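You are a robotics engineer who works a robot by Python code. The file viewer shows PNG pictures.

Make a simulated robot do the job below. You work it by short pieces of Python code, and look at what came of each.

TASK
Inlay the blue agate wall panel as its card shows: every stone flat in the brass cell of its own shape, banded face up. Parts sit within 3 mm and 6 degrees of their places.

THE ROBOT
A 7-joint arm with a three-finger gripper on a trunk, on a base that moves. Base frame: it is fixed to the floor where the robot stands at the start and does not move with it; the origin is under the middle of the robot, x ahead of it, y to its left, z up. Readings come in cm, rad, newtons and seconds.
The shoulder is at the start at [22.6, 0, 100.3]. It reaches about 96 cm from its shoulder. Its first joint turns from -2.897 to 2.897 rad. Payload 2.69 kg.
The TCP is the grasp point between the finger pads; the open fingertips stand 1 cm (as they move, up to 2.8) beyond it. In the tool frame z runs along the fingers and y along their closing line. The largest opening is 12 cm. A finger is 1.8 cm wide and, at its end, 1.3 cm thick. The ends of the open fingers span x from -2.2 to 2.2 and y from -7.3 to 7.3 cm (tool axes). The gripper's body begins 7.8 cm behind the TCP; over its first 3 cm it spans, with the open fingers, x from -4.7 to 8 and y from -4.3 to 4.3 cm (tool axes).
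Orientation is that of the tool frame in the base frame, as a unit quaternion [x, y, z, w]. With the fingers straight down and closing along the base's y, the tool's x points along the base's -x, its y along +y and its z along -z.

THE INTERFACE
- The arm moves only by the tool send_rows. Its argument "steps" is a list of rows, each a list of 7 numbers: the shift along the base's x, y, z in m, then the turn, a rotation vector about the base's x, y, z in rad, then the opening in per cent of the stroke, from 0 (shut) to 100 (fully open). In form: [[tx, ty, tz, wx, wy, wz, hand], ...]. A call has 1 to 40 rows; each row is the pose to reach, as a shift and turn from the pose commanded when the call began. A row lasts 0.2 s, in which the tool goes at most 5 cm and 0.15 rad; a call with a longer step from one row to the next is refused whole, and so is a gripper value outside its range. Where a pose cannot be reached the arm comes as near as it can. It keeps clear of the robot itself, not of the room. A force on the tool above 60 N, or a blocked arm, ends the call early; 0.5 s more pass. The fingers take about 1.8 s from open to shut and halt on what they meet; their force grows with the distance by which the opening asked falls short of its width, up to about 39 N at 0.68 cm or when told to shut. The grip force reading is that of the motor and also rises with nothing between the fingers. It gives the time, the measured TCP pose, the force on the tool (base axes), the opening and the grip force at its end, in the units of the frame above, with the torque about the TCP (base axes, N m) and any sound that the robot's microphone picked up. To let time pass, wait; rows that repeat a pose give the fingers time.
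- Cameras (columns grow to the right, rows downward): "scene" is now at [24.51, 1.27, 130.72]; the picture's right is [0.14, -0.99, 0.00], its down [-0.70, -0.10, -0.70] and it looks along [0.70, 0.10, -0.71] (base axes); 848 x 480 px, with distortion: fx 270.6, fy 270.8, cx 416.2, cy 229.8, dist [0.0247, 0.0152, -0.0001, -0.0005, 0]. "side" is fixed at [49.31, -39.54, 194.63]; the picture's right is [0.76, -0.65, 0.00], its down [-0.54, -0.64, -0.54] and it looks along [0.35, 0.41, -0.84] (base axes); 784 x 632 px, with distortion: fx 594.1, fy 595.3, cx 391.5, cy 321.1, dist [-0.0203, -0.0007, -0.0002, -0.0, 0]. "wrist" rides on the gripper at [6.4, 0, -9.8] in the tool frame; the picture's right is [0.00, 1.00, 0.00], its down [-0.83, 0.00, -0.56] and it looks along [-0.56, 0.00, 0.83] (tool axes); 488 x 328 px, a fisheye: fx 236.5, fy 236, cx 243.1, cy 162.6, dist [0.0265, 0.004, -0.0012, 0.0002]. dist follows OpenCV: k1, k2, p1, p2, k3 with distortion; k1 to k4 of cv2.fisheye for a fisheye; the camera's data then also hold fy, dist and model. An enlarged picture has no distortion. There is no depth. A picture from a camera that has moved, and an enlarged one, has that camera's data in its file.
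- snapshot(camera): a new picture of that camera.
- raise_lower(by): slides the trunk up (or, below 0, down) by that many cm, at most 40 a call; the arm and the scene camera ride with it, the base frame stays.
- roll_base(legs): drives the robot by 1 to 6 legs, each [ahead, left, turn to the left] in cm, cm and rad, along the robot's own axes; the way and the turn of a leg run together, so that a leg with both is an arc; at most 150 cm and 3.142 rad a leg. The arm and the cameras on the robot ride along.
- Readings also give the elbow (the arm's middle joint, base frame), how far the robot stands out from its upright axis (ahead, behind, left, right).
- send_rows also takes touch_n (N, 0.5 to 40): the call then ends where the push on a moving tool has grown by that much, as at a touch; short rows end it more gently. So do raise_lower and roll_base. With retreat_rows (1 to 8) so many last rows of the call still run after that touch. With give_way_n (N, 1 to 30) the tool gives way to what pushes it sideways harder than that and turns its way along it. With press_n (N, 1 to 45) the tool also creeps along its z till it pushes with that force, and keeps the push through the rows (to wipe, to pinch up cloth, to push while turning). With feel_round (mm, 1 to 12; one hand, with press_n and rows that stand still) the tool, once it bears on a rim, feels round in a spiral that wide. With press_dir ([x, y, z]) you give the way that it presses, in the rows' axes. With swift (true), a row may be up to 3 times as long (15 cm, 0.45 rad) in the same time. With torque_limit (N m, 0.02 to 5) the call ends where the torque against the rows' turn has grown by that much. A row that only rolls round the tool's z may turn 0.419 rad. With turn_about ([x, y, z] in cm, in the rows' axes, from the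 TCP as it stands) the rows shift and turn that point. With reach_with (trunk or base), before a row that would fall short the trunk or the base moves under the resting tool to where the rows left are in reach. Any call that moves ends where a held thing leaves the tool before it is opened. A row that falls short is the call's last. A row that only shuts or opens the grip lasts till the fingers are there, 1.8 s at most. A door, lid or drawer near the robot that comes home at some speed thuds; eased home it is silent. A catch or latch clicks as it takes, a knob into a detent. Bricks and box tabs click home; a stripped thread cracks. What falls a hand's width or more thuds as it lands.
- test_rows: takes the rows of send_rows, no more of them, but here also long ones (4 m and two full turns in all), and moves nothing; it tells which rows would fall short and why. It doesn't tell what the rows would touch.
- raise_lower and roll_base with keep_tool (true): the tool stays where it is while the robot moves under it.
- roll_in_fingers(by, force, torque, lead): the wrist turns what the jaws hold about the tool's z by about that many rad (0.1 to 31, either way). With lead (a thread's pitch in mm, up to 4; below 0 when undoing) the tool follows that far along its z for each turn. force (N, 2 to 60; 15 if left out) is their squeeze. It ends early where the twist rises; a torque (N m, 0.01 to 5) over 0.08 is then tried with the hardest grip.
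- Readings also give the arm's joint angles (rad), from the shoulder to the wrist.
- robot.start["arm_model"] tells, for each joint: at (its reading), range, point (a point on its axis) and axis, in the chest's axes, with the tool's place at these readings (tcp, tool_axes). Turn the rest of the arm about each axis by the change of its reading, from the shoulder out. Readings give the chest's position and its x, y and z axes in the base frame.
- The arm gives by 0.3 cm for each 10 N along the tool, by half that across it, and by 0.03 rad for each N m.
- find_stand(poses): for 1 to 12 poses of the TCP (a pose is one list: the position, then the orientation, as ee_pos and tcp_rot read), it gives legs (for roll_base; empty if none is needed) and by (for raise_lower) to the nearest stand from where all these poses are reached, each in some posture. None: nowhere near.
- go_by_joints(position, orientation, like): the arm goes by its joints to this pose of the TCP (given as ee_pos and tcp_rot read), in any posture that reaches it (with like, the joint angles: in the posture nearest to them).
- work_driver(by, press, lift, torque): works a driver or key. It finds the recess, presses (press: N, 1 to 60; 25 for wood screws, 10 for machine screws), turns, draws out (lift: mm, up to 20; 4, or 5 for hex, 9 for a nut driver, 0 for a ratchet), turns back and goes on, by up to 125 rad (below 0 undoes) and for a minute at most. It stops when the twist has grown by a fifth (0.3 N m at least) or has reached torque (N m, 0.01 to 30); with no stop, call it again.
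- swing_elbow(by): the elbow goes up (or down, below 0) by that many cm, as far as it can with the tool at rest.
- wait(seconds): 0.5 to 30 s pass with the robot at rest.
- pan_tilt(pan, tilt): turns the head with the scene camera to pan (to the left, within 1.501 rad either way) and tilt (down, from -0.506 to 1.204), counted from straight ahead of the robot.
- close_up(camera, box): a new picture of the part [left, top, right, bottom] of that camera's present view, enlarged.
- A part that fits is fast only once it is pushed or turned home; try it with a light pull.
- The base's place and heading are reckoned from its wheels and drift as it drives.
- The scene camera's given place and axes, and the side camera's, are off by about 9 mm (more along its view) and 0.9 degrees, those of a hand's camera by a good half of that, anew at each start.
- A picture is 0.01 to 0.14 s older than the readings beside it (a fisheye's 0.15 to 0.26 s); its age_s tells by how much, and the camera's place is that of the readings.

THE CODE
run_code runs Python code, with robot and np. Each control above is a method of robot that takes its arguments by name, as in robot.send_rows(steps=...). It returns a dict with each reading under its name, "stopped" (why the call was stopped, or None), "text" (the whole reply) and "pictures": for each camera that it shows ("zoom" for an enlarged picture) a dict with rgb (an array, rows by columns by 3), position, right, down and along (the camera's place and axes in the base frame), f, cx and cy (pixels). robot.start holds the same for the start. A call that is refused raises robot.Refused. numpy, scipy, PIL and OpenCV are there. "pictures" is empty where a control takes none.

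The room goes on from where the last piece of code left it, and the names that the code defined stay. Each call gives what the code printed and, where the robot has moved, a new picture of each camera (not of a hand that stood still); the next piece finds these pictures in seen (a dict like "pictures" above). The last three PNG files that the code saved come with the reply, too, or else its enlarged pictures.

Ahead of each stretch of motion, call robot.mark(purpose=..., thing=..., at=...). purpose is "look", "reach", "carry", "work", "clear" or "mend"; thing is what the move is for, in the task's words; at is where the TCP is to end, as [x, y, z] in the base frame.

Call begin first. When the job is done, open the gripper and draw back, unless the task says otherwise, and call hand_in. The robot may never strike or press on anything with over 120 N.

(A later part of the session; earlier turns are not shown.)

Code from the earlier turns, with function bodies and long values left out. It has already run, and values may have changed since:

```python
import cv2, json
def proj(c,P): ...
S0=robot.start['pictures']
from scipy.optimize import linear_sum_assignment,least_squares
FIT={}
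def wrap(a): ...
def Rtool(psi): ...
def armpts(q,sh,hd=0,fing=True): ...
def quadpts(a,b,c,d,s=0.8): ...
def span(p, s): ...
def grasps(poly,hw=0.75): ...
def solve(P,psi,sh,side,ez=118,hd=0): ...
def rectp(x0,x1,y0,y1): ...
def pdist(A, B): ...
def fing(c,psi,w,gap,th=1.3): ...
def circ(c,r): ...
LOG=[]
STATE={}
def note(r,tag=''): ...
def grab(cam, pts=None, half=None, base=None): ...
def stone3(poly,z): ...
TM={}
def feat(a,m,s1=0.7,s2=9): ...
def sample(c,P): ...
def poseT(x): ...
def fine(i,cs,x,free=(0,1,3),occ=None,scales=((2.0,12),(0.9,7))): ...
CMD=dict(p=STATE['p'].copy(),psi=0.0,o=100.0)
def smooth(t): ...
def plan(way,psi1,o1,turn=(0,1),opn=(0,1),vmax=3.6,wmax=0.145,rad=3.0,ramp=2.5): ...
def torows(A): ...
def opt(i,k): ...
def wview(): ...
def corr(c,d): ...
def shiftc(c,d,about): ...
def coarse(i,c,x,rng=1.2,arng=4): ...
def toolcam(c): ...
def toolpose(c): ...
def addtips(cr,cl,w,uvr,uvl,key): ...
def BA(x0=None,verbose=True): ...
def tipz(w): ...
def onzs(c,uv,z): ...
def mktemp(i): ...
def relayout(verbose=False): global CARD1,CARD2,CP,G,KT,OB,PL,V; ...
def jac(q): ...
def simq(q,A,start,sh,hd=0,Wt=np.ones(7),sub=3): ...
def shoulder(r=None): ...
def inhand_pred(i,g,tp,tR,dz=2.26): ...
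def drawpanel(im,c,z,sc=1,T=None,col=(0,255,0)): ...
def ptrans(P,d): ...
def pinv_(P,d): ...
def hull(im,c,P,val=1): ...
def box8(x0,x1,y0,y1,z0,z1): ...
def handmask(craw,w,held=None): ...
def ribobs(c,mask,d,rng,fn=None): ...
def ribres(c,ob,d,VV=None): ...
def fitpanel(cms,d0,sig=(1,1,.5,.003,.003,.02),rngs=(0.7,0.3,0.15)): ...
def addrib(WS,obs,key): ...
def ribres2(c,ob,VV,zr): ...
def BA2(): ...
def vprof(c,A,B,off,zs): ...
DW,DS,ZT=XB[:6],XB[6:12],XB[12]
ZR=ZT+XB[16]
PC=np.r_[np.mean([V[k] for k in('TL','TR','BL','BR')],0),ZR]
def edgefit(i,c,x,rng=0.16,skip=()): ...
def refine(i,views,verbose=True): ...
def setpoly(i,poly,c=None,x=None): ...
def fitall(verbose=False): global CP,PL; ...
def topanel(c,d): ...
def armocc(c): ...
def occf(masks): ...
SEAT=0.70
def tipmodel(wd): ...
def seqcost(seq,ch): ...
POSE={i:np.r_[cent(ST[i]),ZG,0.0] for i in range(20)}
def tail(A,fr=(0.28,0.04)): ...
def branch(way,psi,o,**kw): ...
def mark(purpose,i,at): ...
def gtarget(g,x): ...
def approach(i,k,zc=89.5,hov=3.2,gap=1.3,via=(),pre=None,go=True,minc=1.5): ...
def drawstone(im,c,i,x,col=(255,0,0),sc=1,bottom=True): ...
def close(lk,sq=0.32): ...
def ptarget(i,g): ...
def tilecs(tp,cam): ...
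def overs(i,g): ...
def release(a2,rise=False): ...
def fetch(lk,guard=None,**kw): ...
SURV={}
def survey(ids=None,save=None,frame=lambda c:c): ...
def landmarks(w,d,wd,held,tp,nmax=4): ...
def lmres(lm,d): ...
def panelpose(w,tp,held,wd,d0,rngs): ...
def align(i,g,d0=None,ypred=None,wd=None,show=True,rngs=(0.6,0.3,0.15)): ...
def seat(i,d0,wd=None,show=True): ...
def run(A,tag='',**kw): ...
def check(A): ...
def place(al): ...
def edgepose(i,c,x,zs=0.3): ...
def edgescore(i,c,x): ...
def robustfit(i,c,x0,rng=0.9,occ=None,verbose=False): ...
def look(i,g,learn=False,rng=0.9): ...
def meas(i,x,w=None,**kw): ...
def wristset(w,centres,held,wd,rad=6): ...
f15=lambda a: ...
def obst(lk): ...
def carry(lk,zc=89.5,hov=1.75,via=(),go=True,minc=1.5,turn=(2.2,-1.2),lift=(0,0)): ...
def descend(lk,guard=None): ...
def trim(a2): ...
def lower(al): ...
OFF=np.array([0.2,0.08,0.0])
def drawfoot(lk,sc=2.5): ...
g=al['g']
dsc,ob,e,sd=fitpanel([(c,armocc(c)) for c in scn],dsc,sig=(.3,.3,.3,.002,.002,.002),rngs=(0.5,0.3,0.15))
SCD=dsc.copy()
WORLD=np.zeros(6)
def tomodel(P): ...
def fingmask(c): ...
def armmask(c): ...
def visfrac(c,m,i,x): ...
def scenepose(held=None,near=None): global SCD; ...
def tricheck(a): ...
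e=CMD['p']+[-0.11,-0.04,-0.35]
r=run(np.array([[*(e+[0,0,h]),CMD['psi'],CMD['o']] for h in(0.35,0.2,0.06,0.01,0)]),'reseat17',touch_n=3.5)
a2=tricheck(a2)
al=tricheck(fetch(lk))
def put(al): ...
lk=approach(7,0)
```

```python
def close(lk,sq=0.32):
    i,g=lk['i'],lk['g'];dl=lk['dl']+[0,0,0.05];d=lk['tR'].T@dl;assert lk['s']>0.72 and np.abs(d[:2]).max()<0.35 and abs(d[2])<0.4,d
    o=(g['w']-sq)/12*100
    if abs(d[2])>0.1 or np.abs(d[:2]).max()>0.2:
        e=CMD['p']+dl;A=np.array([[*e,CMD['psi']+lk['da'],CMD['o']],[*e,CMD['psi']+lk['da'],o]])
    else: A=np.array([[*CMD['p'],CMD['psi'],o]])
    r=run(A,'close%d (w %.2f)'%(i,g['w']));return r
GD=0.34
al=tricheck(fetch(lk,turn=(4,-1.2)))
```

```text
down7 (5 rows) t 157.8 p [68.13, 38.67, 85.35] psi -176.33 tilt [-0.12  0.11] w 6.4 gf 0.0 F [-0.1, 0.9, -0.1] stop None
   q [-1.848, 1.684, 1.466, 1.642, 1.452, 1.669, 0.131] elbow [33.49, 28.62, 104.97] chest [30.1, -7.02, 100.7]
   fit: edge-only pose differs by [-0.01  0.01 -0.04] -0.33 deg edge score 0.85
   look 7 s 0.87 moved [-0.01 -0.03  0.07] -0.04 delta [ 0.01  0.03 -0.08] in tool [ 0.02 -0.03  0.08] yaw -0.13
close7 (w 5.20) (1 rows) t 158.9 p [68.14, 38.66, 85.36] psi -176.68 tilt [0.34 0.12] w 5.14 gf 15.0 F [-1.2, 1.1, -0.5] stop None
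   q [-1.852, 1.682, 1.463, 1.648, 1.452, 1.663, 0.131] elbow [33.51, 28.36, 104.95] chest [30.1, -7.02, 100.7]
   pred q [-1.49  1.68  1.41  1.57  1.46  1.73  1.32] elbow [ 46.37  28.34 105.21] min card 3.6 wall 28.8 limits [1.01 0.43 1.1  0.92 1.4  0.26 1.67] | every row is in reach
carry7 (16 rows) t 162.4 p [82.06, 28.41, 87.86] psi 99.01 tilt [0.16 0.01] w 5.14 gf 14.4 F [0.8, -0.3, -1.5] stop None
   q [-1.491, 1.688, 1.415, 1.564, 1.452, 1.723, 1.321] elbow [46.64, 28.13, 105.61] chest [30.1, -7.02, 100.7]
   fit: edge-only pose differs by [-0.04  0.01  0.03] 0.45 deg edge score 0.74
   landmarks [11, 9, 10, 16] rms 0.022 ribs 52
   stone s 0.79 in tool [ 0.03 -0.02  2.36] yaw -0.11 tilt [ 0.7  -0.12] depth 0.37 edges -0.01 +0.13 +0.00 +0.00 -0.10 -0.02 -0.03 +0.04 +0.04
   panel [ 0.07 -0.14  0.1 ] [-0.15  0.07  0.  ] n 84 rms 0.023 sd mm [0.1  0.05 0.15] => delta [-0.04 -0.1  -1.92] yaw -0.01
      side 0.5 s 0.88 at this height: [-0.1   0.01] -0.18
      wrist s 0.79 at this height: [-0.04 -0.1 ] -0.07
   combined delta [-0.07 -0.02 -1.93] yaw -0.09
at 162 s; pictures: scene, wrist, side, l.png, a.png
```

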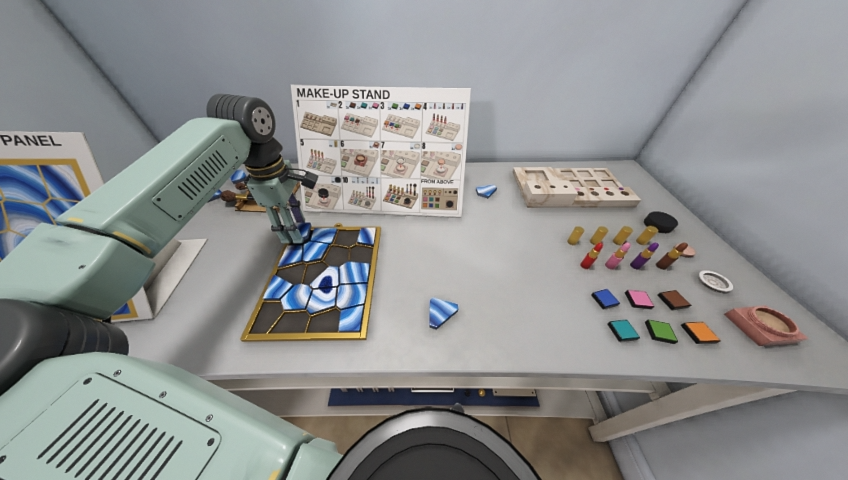

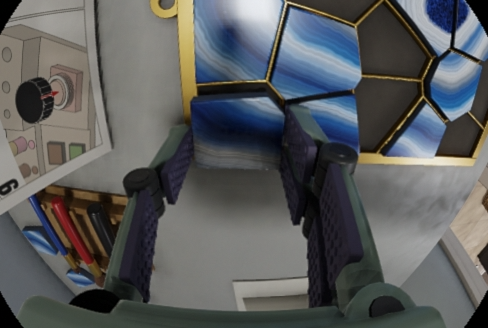

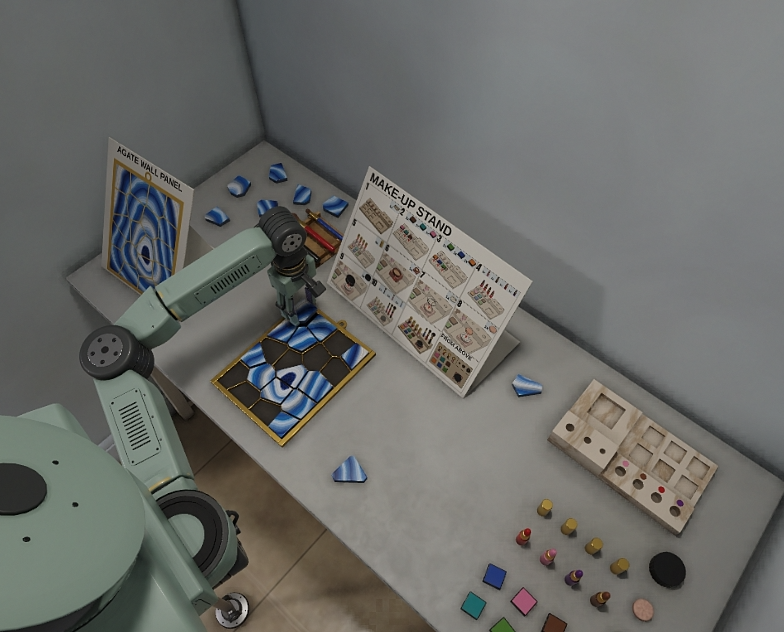

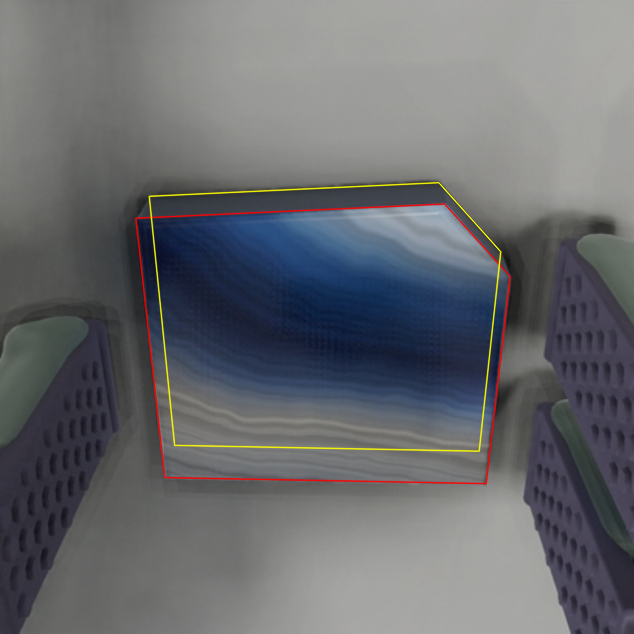

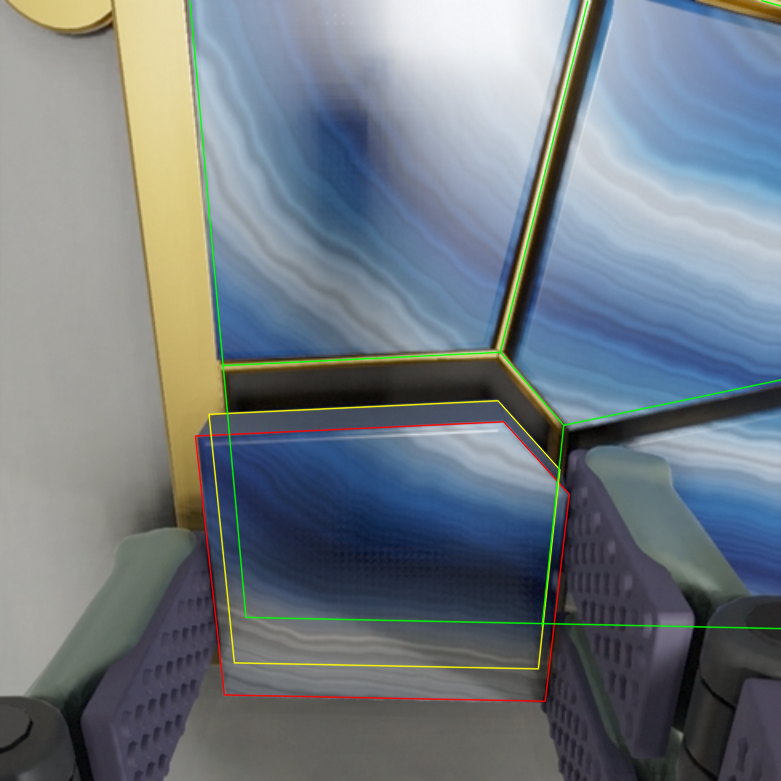

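```python
se=put(al)
print(se)
```

```text
[213, 185,  98],
        ...,
        [ 76,  52,  25],
        [ 72,  51,  28],
        [ 70,  51,  30]],

       [[129, 104,  39],
        [193, 166,  93],
        [217, 189, 107],
        ...,
        [ 76,  51,  16],
        [ 70,  47,  16],
        [ 72,  49,  20]],

       ...,

       [[ 36,  36,  37],
        [ 36,  35,  36],
        [ 36,  37,  37],
        ...,
        [ 43,  40,  50],
        [ 42,  39,  49],
        [ 43,  40,  49]],

       [[ 37,  38,  38],
        [ 36,  36,  37],
        [ 36,  36,  37],
        ...,
        [ 43,  40,  49],
        [ 42,  39,  48],
        [ 42,  39,  48]],

       [[ 37,  38,  37],
        [ 35,  36,  36],
        [ 36,  36,  37],
        ...,
        [ 41,  37,  46],
        [ 40,  37,  46],
        [ 41,  38,  47]]], shape=(488, 488, 3), dtype=uint8), 'tp': array([82.09, 28.34, 88.03]), 'tR': array([[ 0.16, -0.99,  0.  ],
       [-0.99, -0.16, -0.  ],
       [ 0.  ,  0.  , -1.  ]]), 'cam': 'wrist'}, [('A1', 'B2', array([316.17, 203.42]), np.float64(0.18)), ('A1', 'B2', array([323.46, 174.98]), np.float64(0.19)), ('A1', 'B2', array([330.94, 144.97]), np.float64(0.19)), ('A1', 'B2', array([338.83, 113.3 ]), np.float64(0.17))]), ({'position': array([82.81, 21.95, 97.6 ]), 'right': array([-0.99, -0.17, -0.01]), 'down': array([-0.14,  0.83,  0.55]), 'along': array([-0.08,  0.54, -0.84]), 'f': 526.1, 'cx': 182.9, 'cy': 467.5, 'age_s': 0.211, 'rgb': array([[[155, 129,  72],
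        [118,  91,  32],
        [156, 130,  64],
        ...,
        [ 60,  55,  51],
        [ 60,  56,  52],
        [ 60,  57,  52]],

       [[188, 161, 100],
        [120,  92,  31],
        [146, 120,  54],
        ...,
        [ 61,  56,  51],
        [ 60,  56,  51],
        [ 61,  57,  53]],

       [[186, 159,  96],
        [121,  94,  32],
        [143, 116,  50],
        ...,
        [ 61,  57,  51],
        [ 61,  57,  52],
        [ 60,  56,  52]],

       ...,

       [[ 42,  39,  58],
        [ 43,  40,  58],
        [ 43,  41,  58],
        ...,
        [115, 115, 113],
        [115, 115, 114],
        [113, 114, 113]],

       [[ 45,  41,  59],
        [ 44,  41,  58],
        [ 39,  37,  52],
        ...,
        [114, 114, 113],
        [114, 115, 114],
        [113, 114, 113]],

       [[ 40,  36,  54],
        [ 29,  26,  41],
        [ 21,  19,  32],
        ...,
        [115, 115, 113],
        [115, 116, 114],
        [113, 113, 113]]], shape=(488, 488, 3), dtype=uint8), 'tp': array([82.09, 28.34, 88.03]), 'tR': array([[ 0.16, -0.99,  0.  ],
       [-0.99, -0.16, -0.  ],
       [ 0.  ,  0.  , -1.  ]]), 'cam': 'wrist'}, [('A1', 'B2', array([240.89, 261.52]), np.float64(0.19)), ('A1', 'B2', array([247.84, 235.16]), np.float64(0.19)), ('A1', 'B2', array([254.59, 207.25]), np.float64(0.18)), ('A1', 'B2', array([262.1 , 177.91]), np.float64(0.17)), ('A1', 'B2', array([269.84, 146.85]), np.float64(0.17)), ('B2', 'E', array([345.33,  66.7 ]), np.float64(0.32)), ('B2', 'E', array([374.16,  75.59]), np.float64(0.29)), ('B2', 'E', array([403.17,  82.72]), np.float64(0.26)), ('B2', 'E', array([432.25,  88.7 ]), np.float64(0.15)), ('B2', 'E', array([460.52,  95.95]), np.float64(0.15))]), ({'position': array([82.81, 21.95, 97.6 ]), 'right': array([-0.99, -0.17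, -0.01]), 'down': array([-0.14,  0.83,  0.55]), 'along': array([-0.08,  0.54, -0.84]), 'f': 473.6, 'cx': -126.9, 'cy': 458.3, 'age_s': 0.211, 'rgb': array([[[ 56,  51,  48],
        [ 55,  51,  47],
        [ 54,  50,  46],
        ...,
        [ 19,  38,  96],
        [ 21,  41, 104],
        [ 20,  39, 106]],

       [[ 56,  53,  48],
        [ 55,  51,  47],
        [ 54,  51,  46],
        ...,
        [ 22,  40, 102],
        [ 22,  41, 109],
        [ 22,  41, 111]],

       [[ 56,  53,  48],
        [ 55,  52,  47],
        [ 55,  52,  47],
        ...,
        [ 23,  41, 106],
        [ 23,  43, 113],
        [ 22,  43, 114]],

       ...,

       [[ 29,  34,  28],
        [ 25,  29,  24],
        [ 19,  24,  19],
        ...,
        [165, 165, 165],
        [165, 166, 166],
        [168, 169, 169]],

       [[ 28,  33,  27],
        [ 27,  32,  26],
        [ 21,  26,  21],
        ...,
        [165, 165, 165],
        [167, 168, 167],
        [167, 169, 168]],

       [[ 29,  33,  27],
        [ 29,  34,  28],
        [ 24,  30,  23],
        ...,
        [166, 168, 167],
        [166, 167, 166],
        [169, 170, 169]]], shape=(488, 488, 3), dtype=uint8), 'tp': array([82.09, 28.34, 88.03]), 'tR': array([[ 0.16, -0.99,  0.  ],
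       [-0.99, -0.16, -0.  ],
       [ 0.  ,  0.  , -1.  ]]), 'cam': 'wrist'}, [('B2', 'E', array([19.32, 97.5 ]), np.float64(0.32)), ('B2', 'E', array([ 45.28, 105.5 ]), np.float64(0.29)), ('B2', 'E', array([ 71.3 , 112.16]), np.float64(0.25)), ('B2', 'E', array([ 97.66, 117.06]), np.float64(0.16)), ('B2', 'E', array([122.92, 124.07]), np.float64(0.14)), ('D2', 'I2', array([155.14, 262.5 ]), np.float64(0.2)), ('D2', 'I2', array([179.9, 261.1]), np.float64(0.19)), ('D2', 'I2', array([204.75, 259.7 ]), np.float64(0.2)), ('D2', 'I2', array([229.81, 257.92]), np.float64(0.21)), ('D2', 'I2', array([254.85, 256.5 ]), np.float64(0.2)), ('D2', 'I2', array([280.12, 254.7 ]), np.float64(0.21)), ('D2', 'I2', array([305.65, 252.52]), np.float64(0.26)), ('E', 'F', array([158.67, 111.4 ]), np.float64(0.21)), ('E', 'F', array([192.63,  76.43]), np.float64(0.19)), ('E', 'F', array([228.79,  38.9 ]), np.float64(0.22)), ('F', 'J1', array([263.15,  33.54]), np.float64(0.26)), ('F', 'J1', array([279.55,  55.1 ]), np.float64(0.26)), ('F', 'J1', array([295.76,  75.43]), np.float64(0.26)), ('F', 'J1', array([311.2 ,  95.27]), np.float64(0.27)), ('F', 'J1', array([326.1 , 114.42]), np.float64(0.28)), ('F', 'J1', array([340.89, 132.51]), np.float64(0.27)), ('F', 'J1', array([354.81, 150.4 ]), np.float64(0.26)), ('F', 'J1', array([367.66, 168.26]), np.float64(0.32)), ('I1', 'I2', array([320.73, 273.54]), np.float64(0.34)), ('I1', 'L3', array([303.57, 308.37]), np.float64(0.35000000000000003)), ('I1', 'L3', array([283.09, 327.68]), np.float64(0.34)), ('I1', 'L3', array([263.59, 346.23]), np.float64(0.34)), ('I1', 'L3', array([244.82, 363.92]), np.float64(0.35000000000000003)), ('I1', 'L3', array([226.93, 380.94]), np.float64(0.35000000000000003)), ('I1', 'L3', array([209.66, 397.2 ]), np.float64(0.36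)), ('I1', 'L3', array([193.19, 412.88]), np.float64(0.36)), ('I1', 'L3', array([177.16, 427.82]), np.float64(0.36)), ('I1', 'M', array([330.97, 301.15]), np.float64(0.18)), ('I1', 'M', array([385.43, 344.69]), np.float64(0.17)), ('I2', 'J1', array([337.06, 232.96]), np.float64(0.35000000000000003)), ('I2', 'J1', array([362.75, 199.5 ]), np.float64(0.34)), ('J2', 'O1', array([466.71, 131.05]), np.float64(0.16))])], 'w': {'position': array([83.09, 22.06, 97.93]), 'right': array([-0.99, -0.16, -0.  ]), 'down': array([-0.14,  0.82,  0.55]), 'along': array([-0.09,  0.55, -0.83]), 'f': 236.5, 'cx': 243.1, 'cy': 162.6, 'fy': 236.0, 'dist': array([ 0.03,  0.  , -0.  ,  0.  ]), 'model': 'fisheye', 'age_s': 0.211, 'rgb': array([[[0, 1, 1],
        [0, 1, 0],
        [0, 0, 0],
        ...,
        [0, 0, 0],
        [0, 0, 1],
        [0, 0, 1]],

       [[0, 1, 0],
        [0, 0, 0],
        [1, 1, 1],
        ...,
        [0, 0, 0],
        [0, 0, 1],
        [0, 1, 2]],

       [[0, 0, 0],
        [1, 1, 1],
        [1, 1, 1],
        ...,
        [0, 0, 0],
        [0, 1, 2],
        [0, 0, 0]],

       ...,

       [[0, 0, 0],
        [0, 0, 0],
        [1, 0, 1],
        ...,
        [0, 1, 0],
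        [1, 1, 0],
        [1, 1, 1]],

       [[0, 0, 1],
        [0, 0, 0],
        [0, 0, 0],
        ...,
        [1, 0, 0],
        [1, 0, 0],
        [1, 0, 0]],

       [[0, 0, 0],
        [0, 0, 0],
        [0, 0, 0],
        ...,
        [2, 1, 1],
        [1, 0, 0],
        [0, 0, 0]]], shape=(328, 488, 3), dtype=uint8), 'tp': array([82.09, 28.34, 88.03]), 'tR': array([[ 0.16, -0.99,  0.  ],
       [-0.99, -0.16, -0.  ],
       [ 0.  ,  0.  , -1.  ]])}}
at 166 s; pictures: scene, wrist, side, a.png, b.png
```

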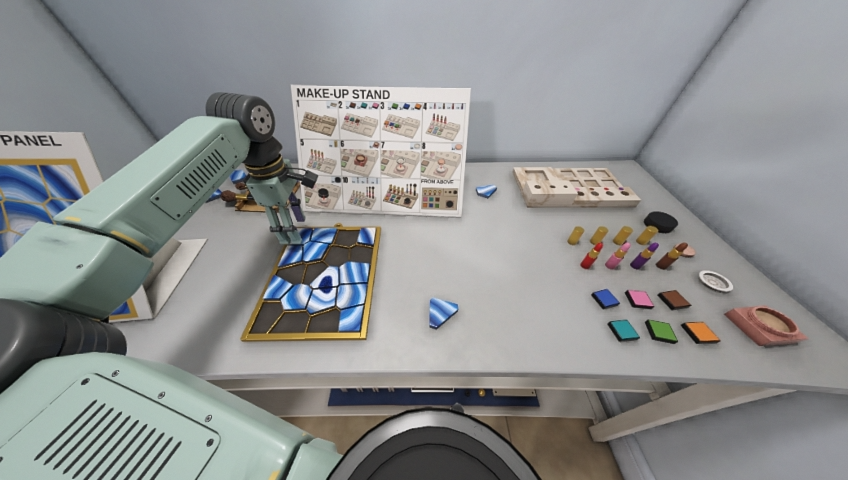

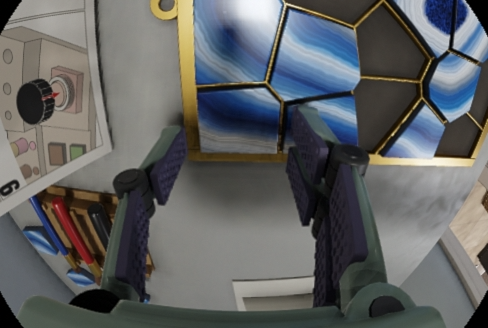

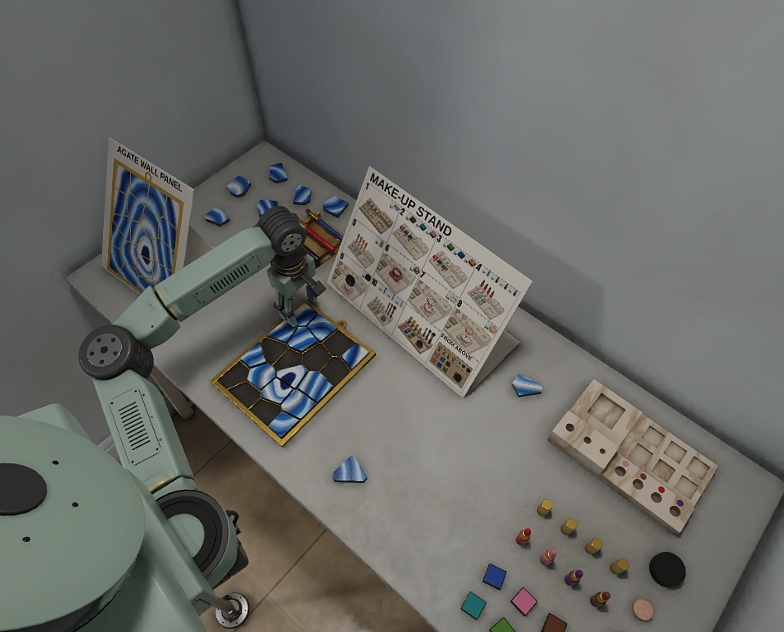

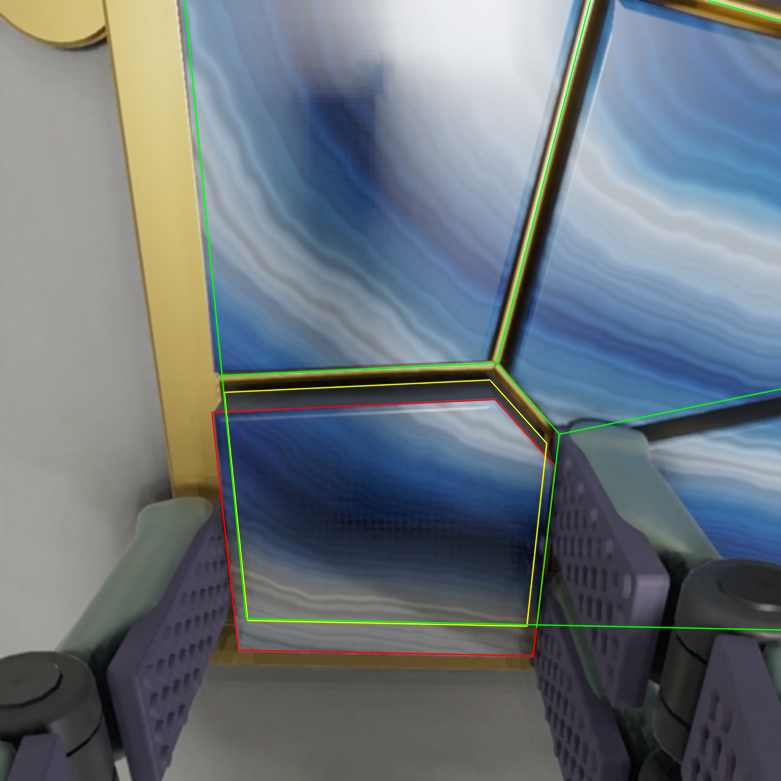

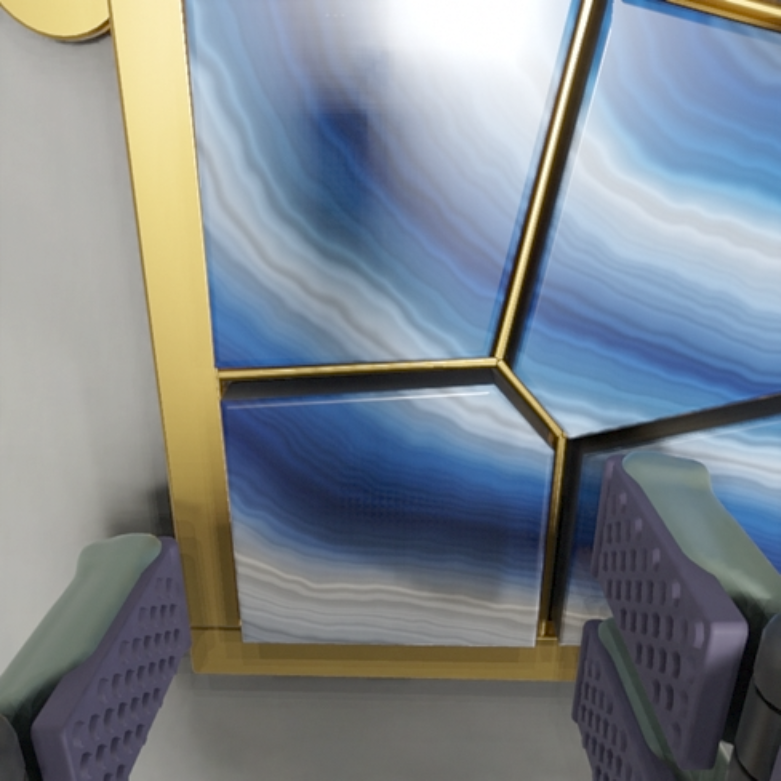

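```python
print(LOG[-8:] if isinstance(LOG,list) and all(len(str(x))<400 for x in LOG[-8:]) else 'log long')
lk=approach(12,0); _=survey()
```

```text
log long
   pred q [-1.37  1.92  1.27  2.47  1.12  1.48 -0.4 ] elbow [ 49.99  25.16 114.  ] min card 7.7 wall 29.3 limits [1.29 0.24 1.17 0.1  1.44 0.26 1.7 ] | every row is in reach
approach12 (14 rows) t 169.1 p [68.33, -5.9, 88.6] psi 138.42 tilt [0.08 0.21] w 6.12 gf 0.0 F [0.0, 0.0, 0.2] stop None
   q [-1.37, 1.923, 1.272, 2.466, 1.126, 1.478, -0.4] elbow [50.12, 25.07, 114.38] chest [30.1, -7.03, 100.7]
   fit: edge-only pose differs by [ 0.01  0.02 -0.01] 0.07 deg edge score 0.64
   look 12 s 0.98 moved [-0.14  0.11  0.02] 0.08 delta [-0.06  0.04 -3.14] in tool [-0.07  0.03  3.14] yaw -0.25
   survey 9:(+0.08 +0.06 +0.3 s0.99) 6:(-0.05 -0.02 -0.2 s0.99) 18:(-0.04 +0.06 +0.1 s0.98) 17:(+0.10 -0.03 +0.4 s0.98) 11:(+0.04 -0.00 -0.9 s0.97) 7:(+0.04 +0.02 +0.5 s0.99)
at 169 s; pictures: scene, wrist, side, l.png
```

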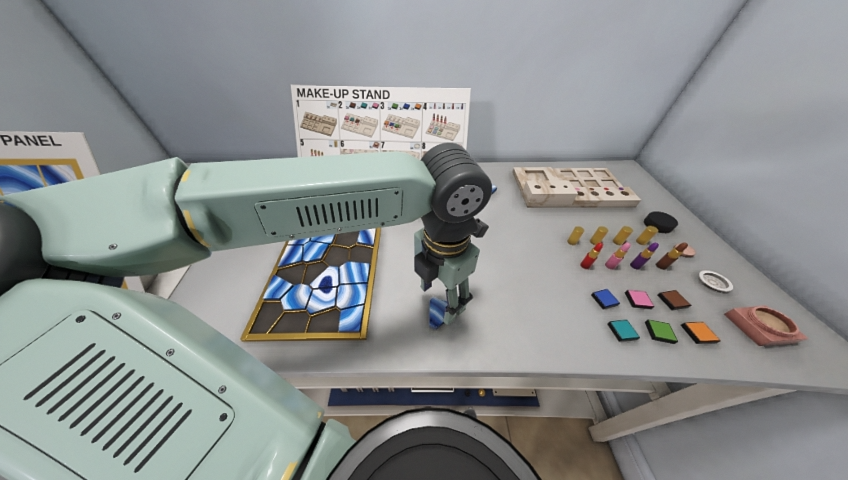

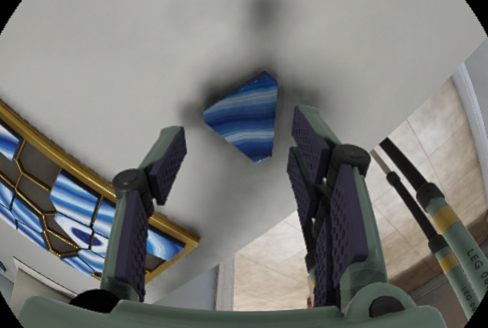

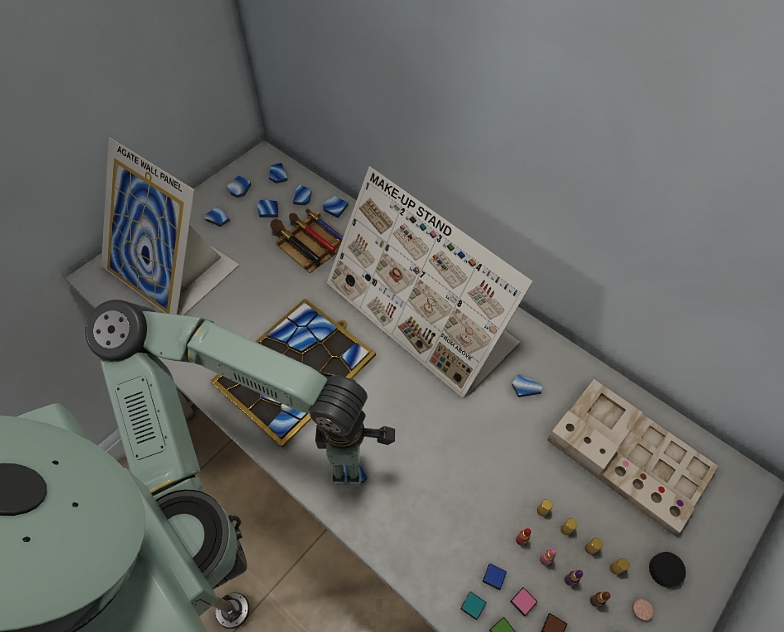

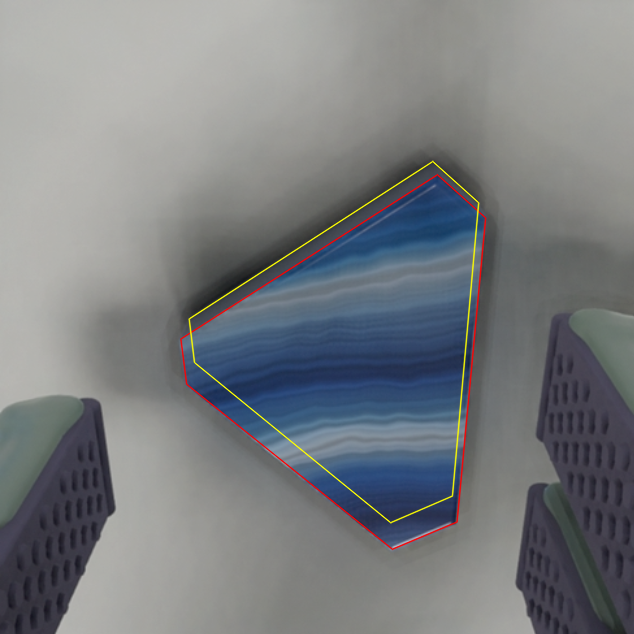

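```python
al=tricheck(fetch(lk))
```

```text
down12 (5 rows) t 170.2 p [68.33, -5.96, 85.53] psi 138.42 tilt [0.08 0.21] w 6.12 gf 0.0 F [-0.5, 1.2, -0.2] stop None
   q [-1.354, 1.901, 1.368, 2.498, 1.216, 1.429, -0.422] elbow [50.8, 25.15, 113.22] chest [30.1, -7.02, 100.7]
   fit: edge-only pose differs by [-0.01  0.02 -0.02] -0.45 deg edge score 0.63
   look 12 s 0.98 moved [ 0.04 -0.05  0.  ] -0.09 delta [-0.06 -0.02 -0.18] in tool [-0.03  0.05  0.18] yaw -0.24
close12 (w 4.94) (2 rows) t 171.4 p [68.27, -5.86, 85.41] psi 137.80 tilt [0.16 0.43] w 4.93 gf 14.8 F [-0.6, 0.0, 0.0] stop None
   q [-1.356, 1.899, 1.37, 2.501, 1.218, 1.428, -0.417] elbow [50.66, 25.38, 113.08] chest [30.1, -7.02, 100.7]
   pred q [-1.73  1.59  1.3   1.92  1.46  1.82  1.71] elbow [ 37.81  29.07 102.19] min card 15.7 wall 38.3 limits [1.14 0.26 1.21 0.06 1.4  0.17 1.29] | every row is in reach
carry12 (15 rows) t 174.6 p [72.75, 25.22, 87.76] psi 70.62 tilt [-0.07  0.09] w 4.93 gf 15.1 F [0.6, -0.5, -1.1] stop None
   q [-1.745, 1.682, 1.37, 1.92, 1.398, 1.723, 1.71] elbow [37.19, 28.68, 105.35] chest [30.1, -7.02, 100.67]
   fit: edge-only pose differs by [-0.01 -0.01  0.04] 0.44 deg edge score 0.73
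   landmarks [19, 9, 11] rms 0.006 ribs 135
   stone s 0.84 in tool [ 0.08 -0.03  2.3 ] yaw -0.02 tilt [ 1.55 -2.28] depth 0.45 edges +0.00 +0.01 +0.15 -0.11 -0.01 +0.01 +0.01 +0.00 +0.04
   panel [-0.17 -0.05 -0.04] [ 0.13 -0.03  0.09] n 159 rms 0.011 sd mm [0.06 0.04 0.15] => delta [-0.06  0.07 -1.89] yaw -0.48
      scene 0.6 (rms 0.004 n5) s 0.86 at this height: [0.07 0.11] -0.24
      wrist s 0.84 at this height: [-0.06  0.07] -0.45
   combined delta [-0.03  0.03 -1.78] yaw -0.39
at 175 s; pictures: scene, wrist, side, l.png, a.png
```

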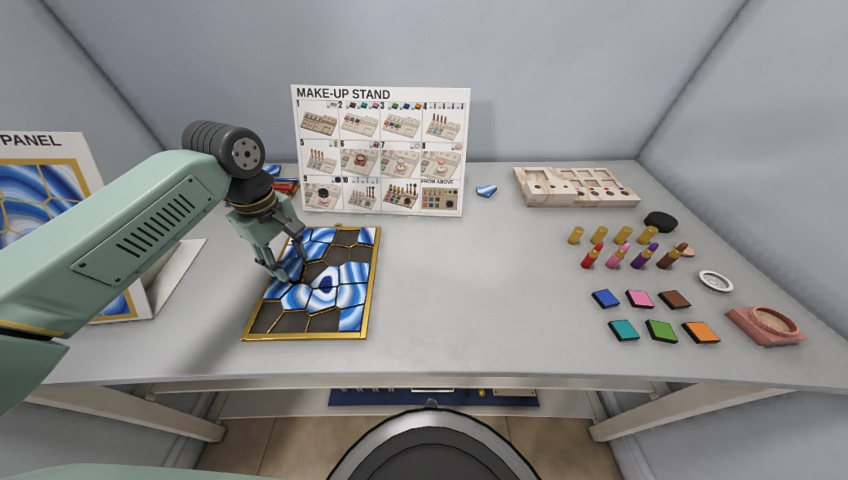

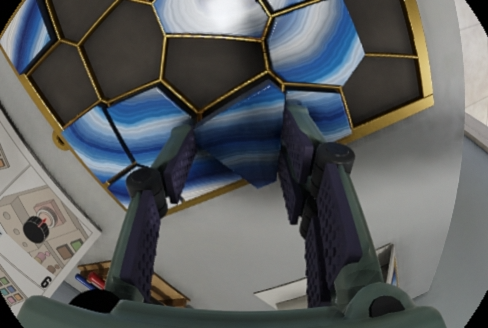

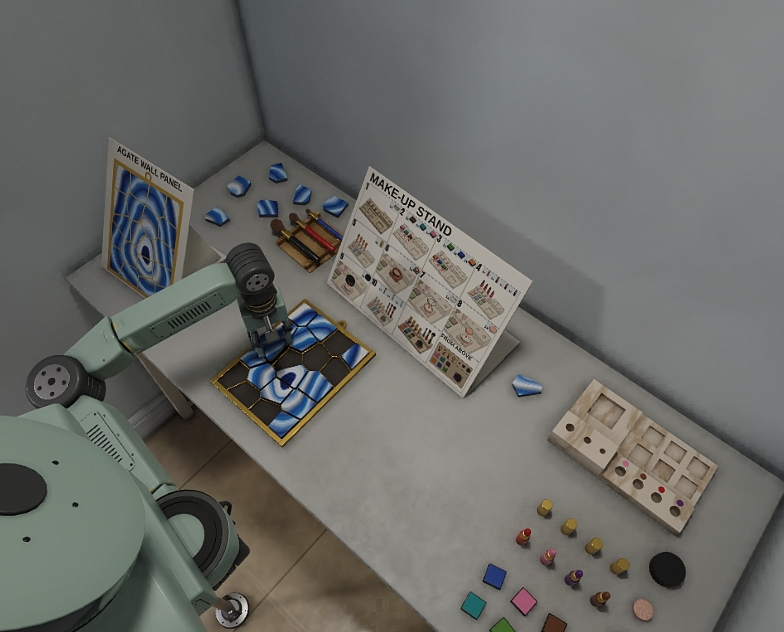

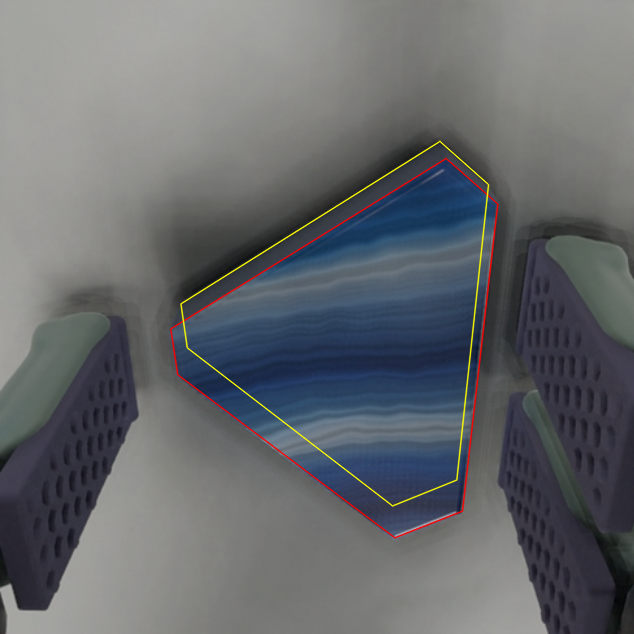

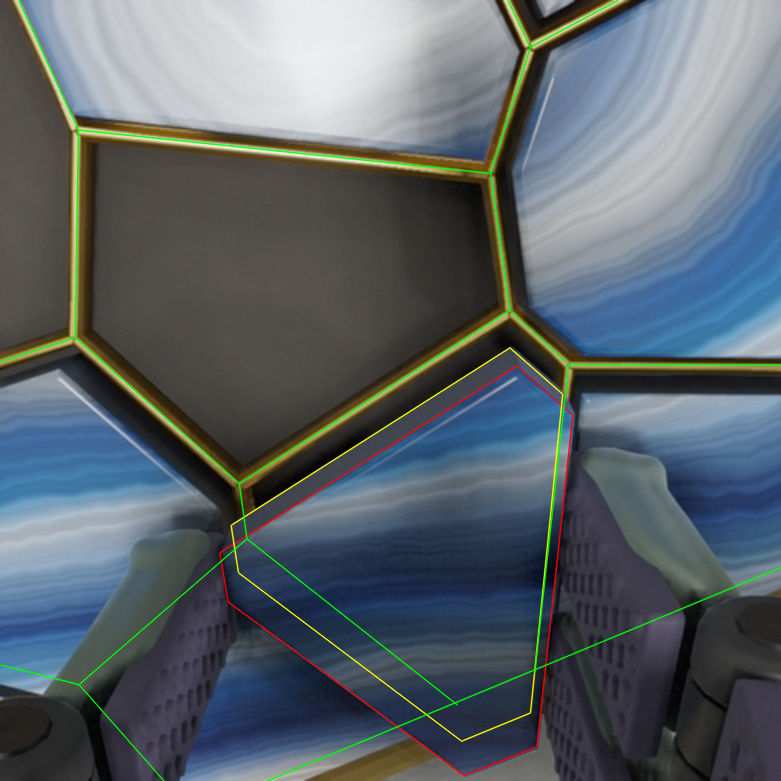

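```python
se=put(al)
```

```text
fingers over [10, 9, 6] stop 0.51 above the seat
lower12 (6 rows) t 176.6 p [72.6, 25.22, 86.44] psi 69.89 tilt [0.09 0.07] w 4.93 gf 15.2 F [-0.7, 0.1, 0.3] stop stopped in row 6: the force on the tool changed by as much as was asked; the commanded pose now lies on the row's line, as far along as the tool got
   q [-1.751, 1.665, 1.388, 1.93, 1.417, 1.707, 1.721] elbow [37.06, 28.9, 104.76] chest [30.1, -7.03, 100.66]
   fit: edge-only pose differs by [-0.02 -0.01  0.1 ] -0.26 deg edge score 0.72
   landmarks [19, 9, 11] rms 0.008 ribs 132
   stone s 0.85 in tool [ 0.06 -0.03  2.33] yaw 0.02 tilt [ 1.53 -2.23] depth 0.42 edges +0.01 +0.01 +0.15 -0.11 -0.01 +0.02 +0.02 +0.02 +0.08
   panel [-0.16 -0.09  0.1 ] [0.13 0.01 0.04] n 156 rms 0.012 sd mm [0.06 0.04 0.14] => delta [ 0.02  0.01 -0.59] yaw 0.03
      scene 0.6 (rms 0.003 n5) s 0.87 at this height: [0.07 0.02] 0.17
      wrist s 0.85 at this height: [0.03 0.01] 0.02
   combined delta [ 0.04 -0.01 -0.55] yaw 0.07
release12 (5 rows) t 178.0 p [72.57, 25.15, 88.02] psi 70.05 tilt [0.12 0.23] w 5.72 gf 0.0 F [0.5, 0.6, -0.3] stop None
   q [-1.747, 1.684, 1.363, 1.92, 1.391, 1.724, 1.721] elbow [37.2, 28.81, 105.29] chest [30.1, -7.03, 100.67]
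   fit: edge-only pose differs by [-0.   -0.08  0.2 ] -0.88 deg edge score 0.59
   landmarks [19, 9, 6, 11] rms 0.006 ribs 116
   seat 12: s 0.91 offset [-0.04 -0.05 -0.01] yaw -0.11 tilt [-0.1   0.01] n 148 0.013 panel [-0.1  -0.23  0.22] 0.04
at 178 s; pictures: scene, wrist, side, a.png, b.png
```

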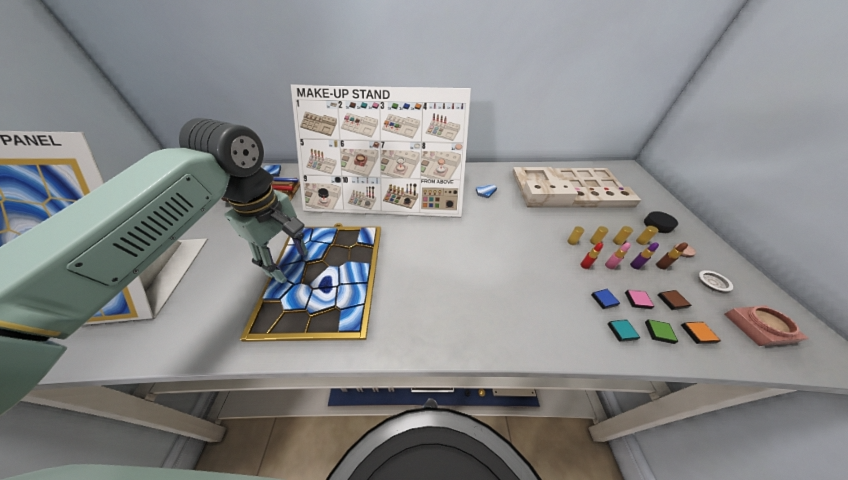

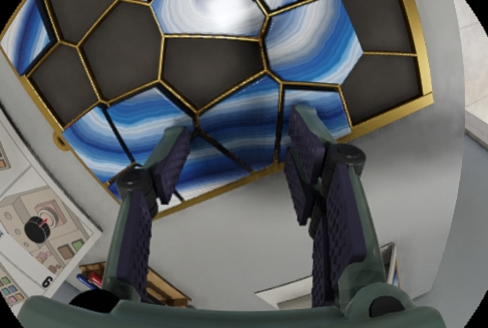

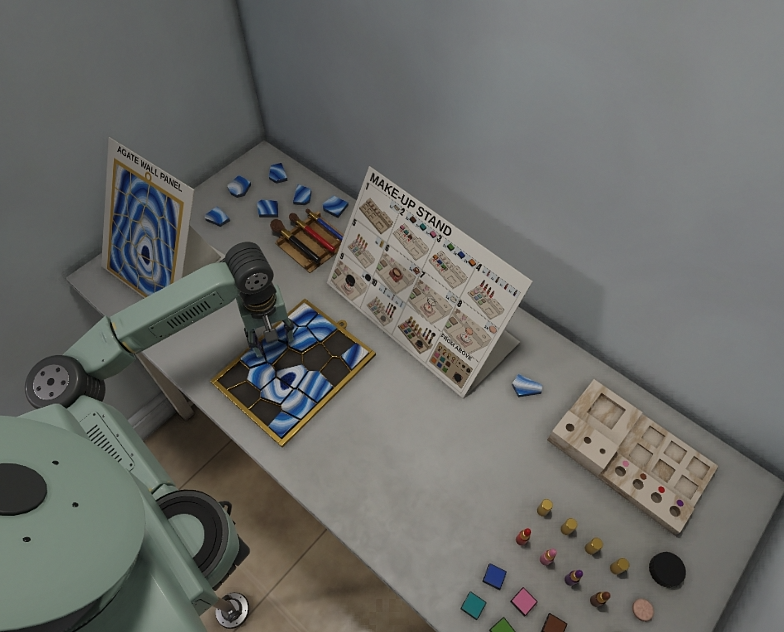

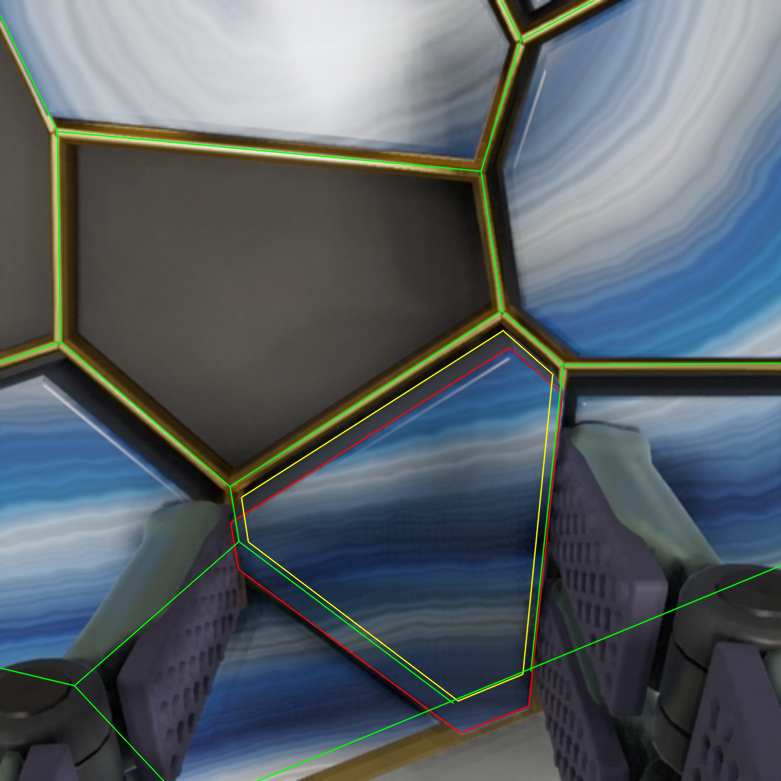

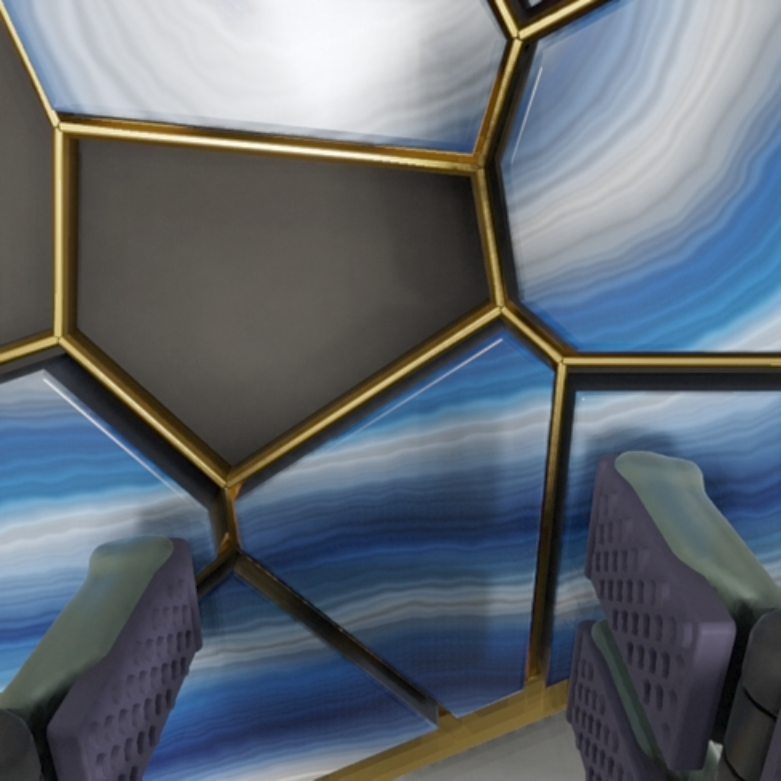

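```python
import inspect
print(POSE[14], {k:(v if not hasattr(v,'shape') else v.shape) for k,v in CMD.items()}, CMD)
r=approach(14,4,go=False)
```

```text
[107.52 -16.17  83.08   0.  ] {'p': (3,), 'psi': (), 'o': ()} {'p': array([72.56, 25.22, 88.06]), 'psi': np.float64(1.21581209688693), 'o': np.float64(47.80188722519441)}
   pred q [-0.31  1.81  1.67  0.86  1.33  1.65  0.  ] elbow [ 74.6    0.36 108.68] min card 0.1 wall 8.1 limits [1.13 0.31 0.89 0.65 1.49 0.27 1.29] | every row is in reach
NOT RUN 19
at 178 s; pictures: scene, wrist, side
```

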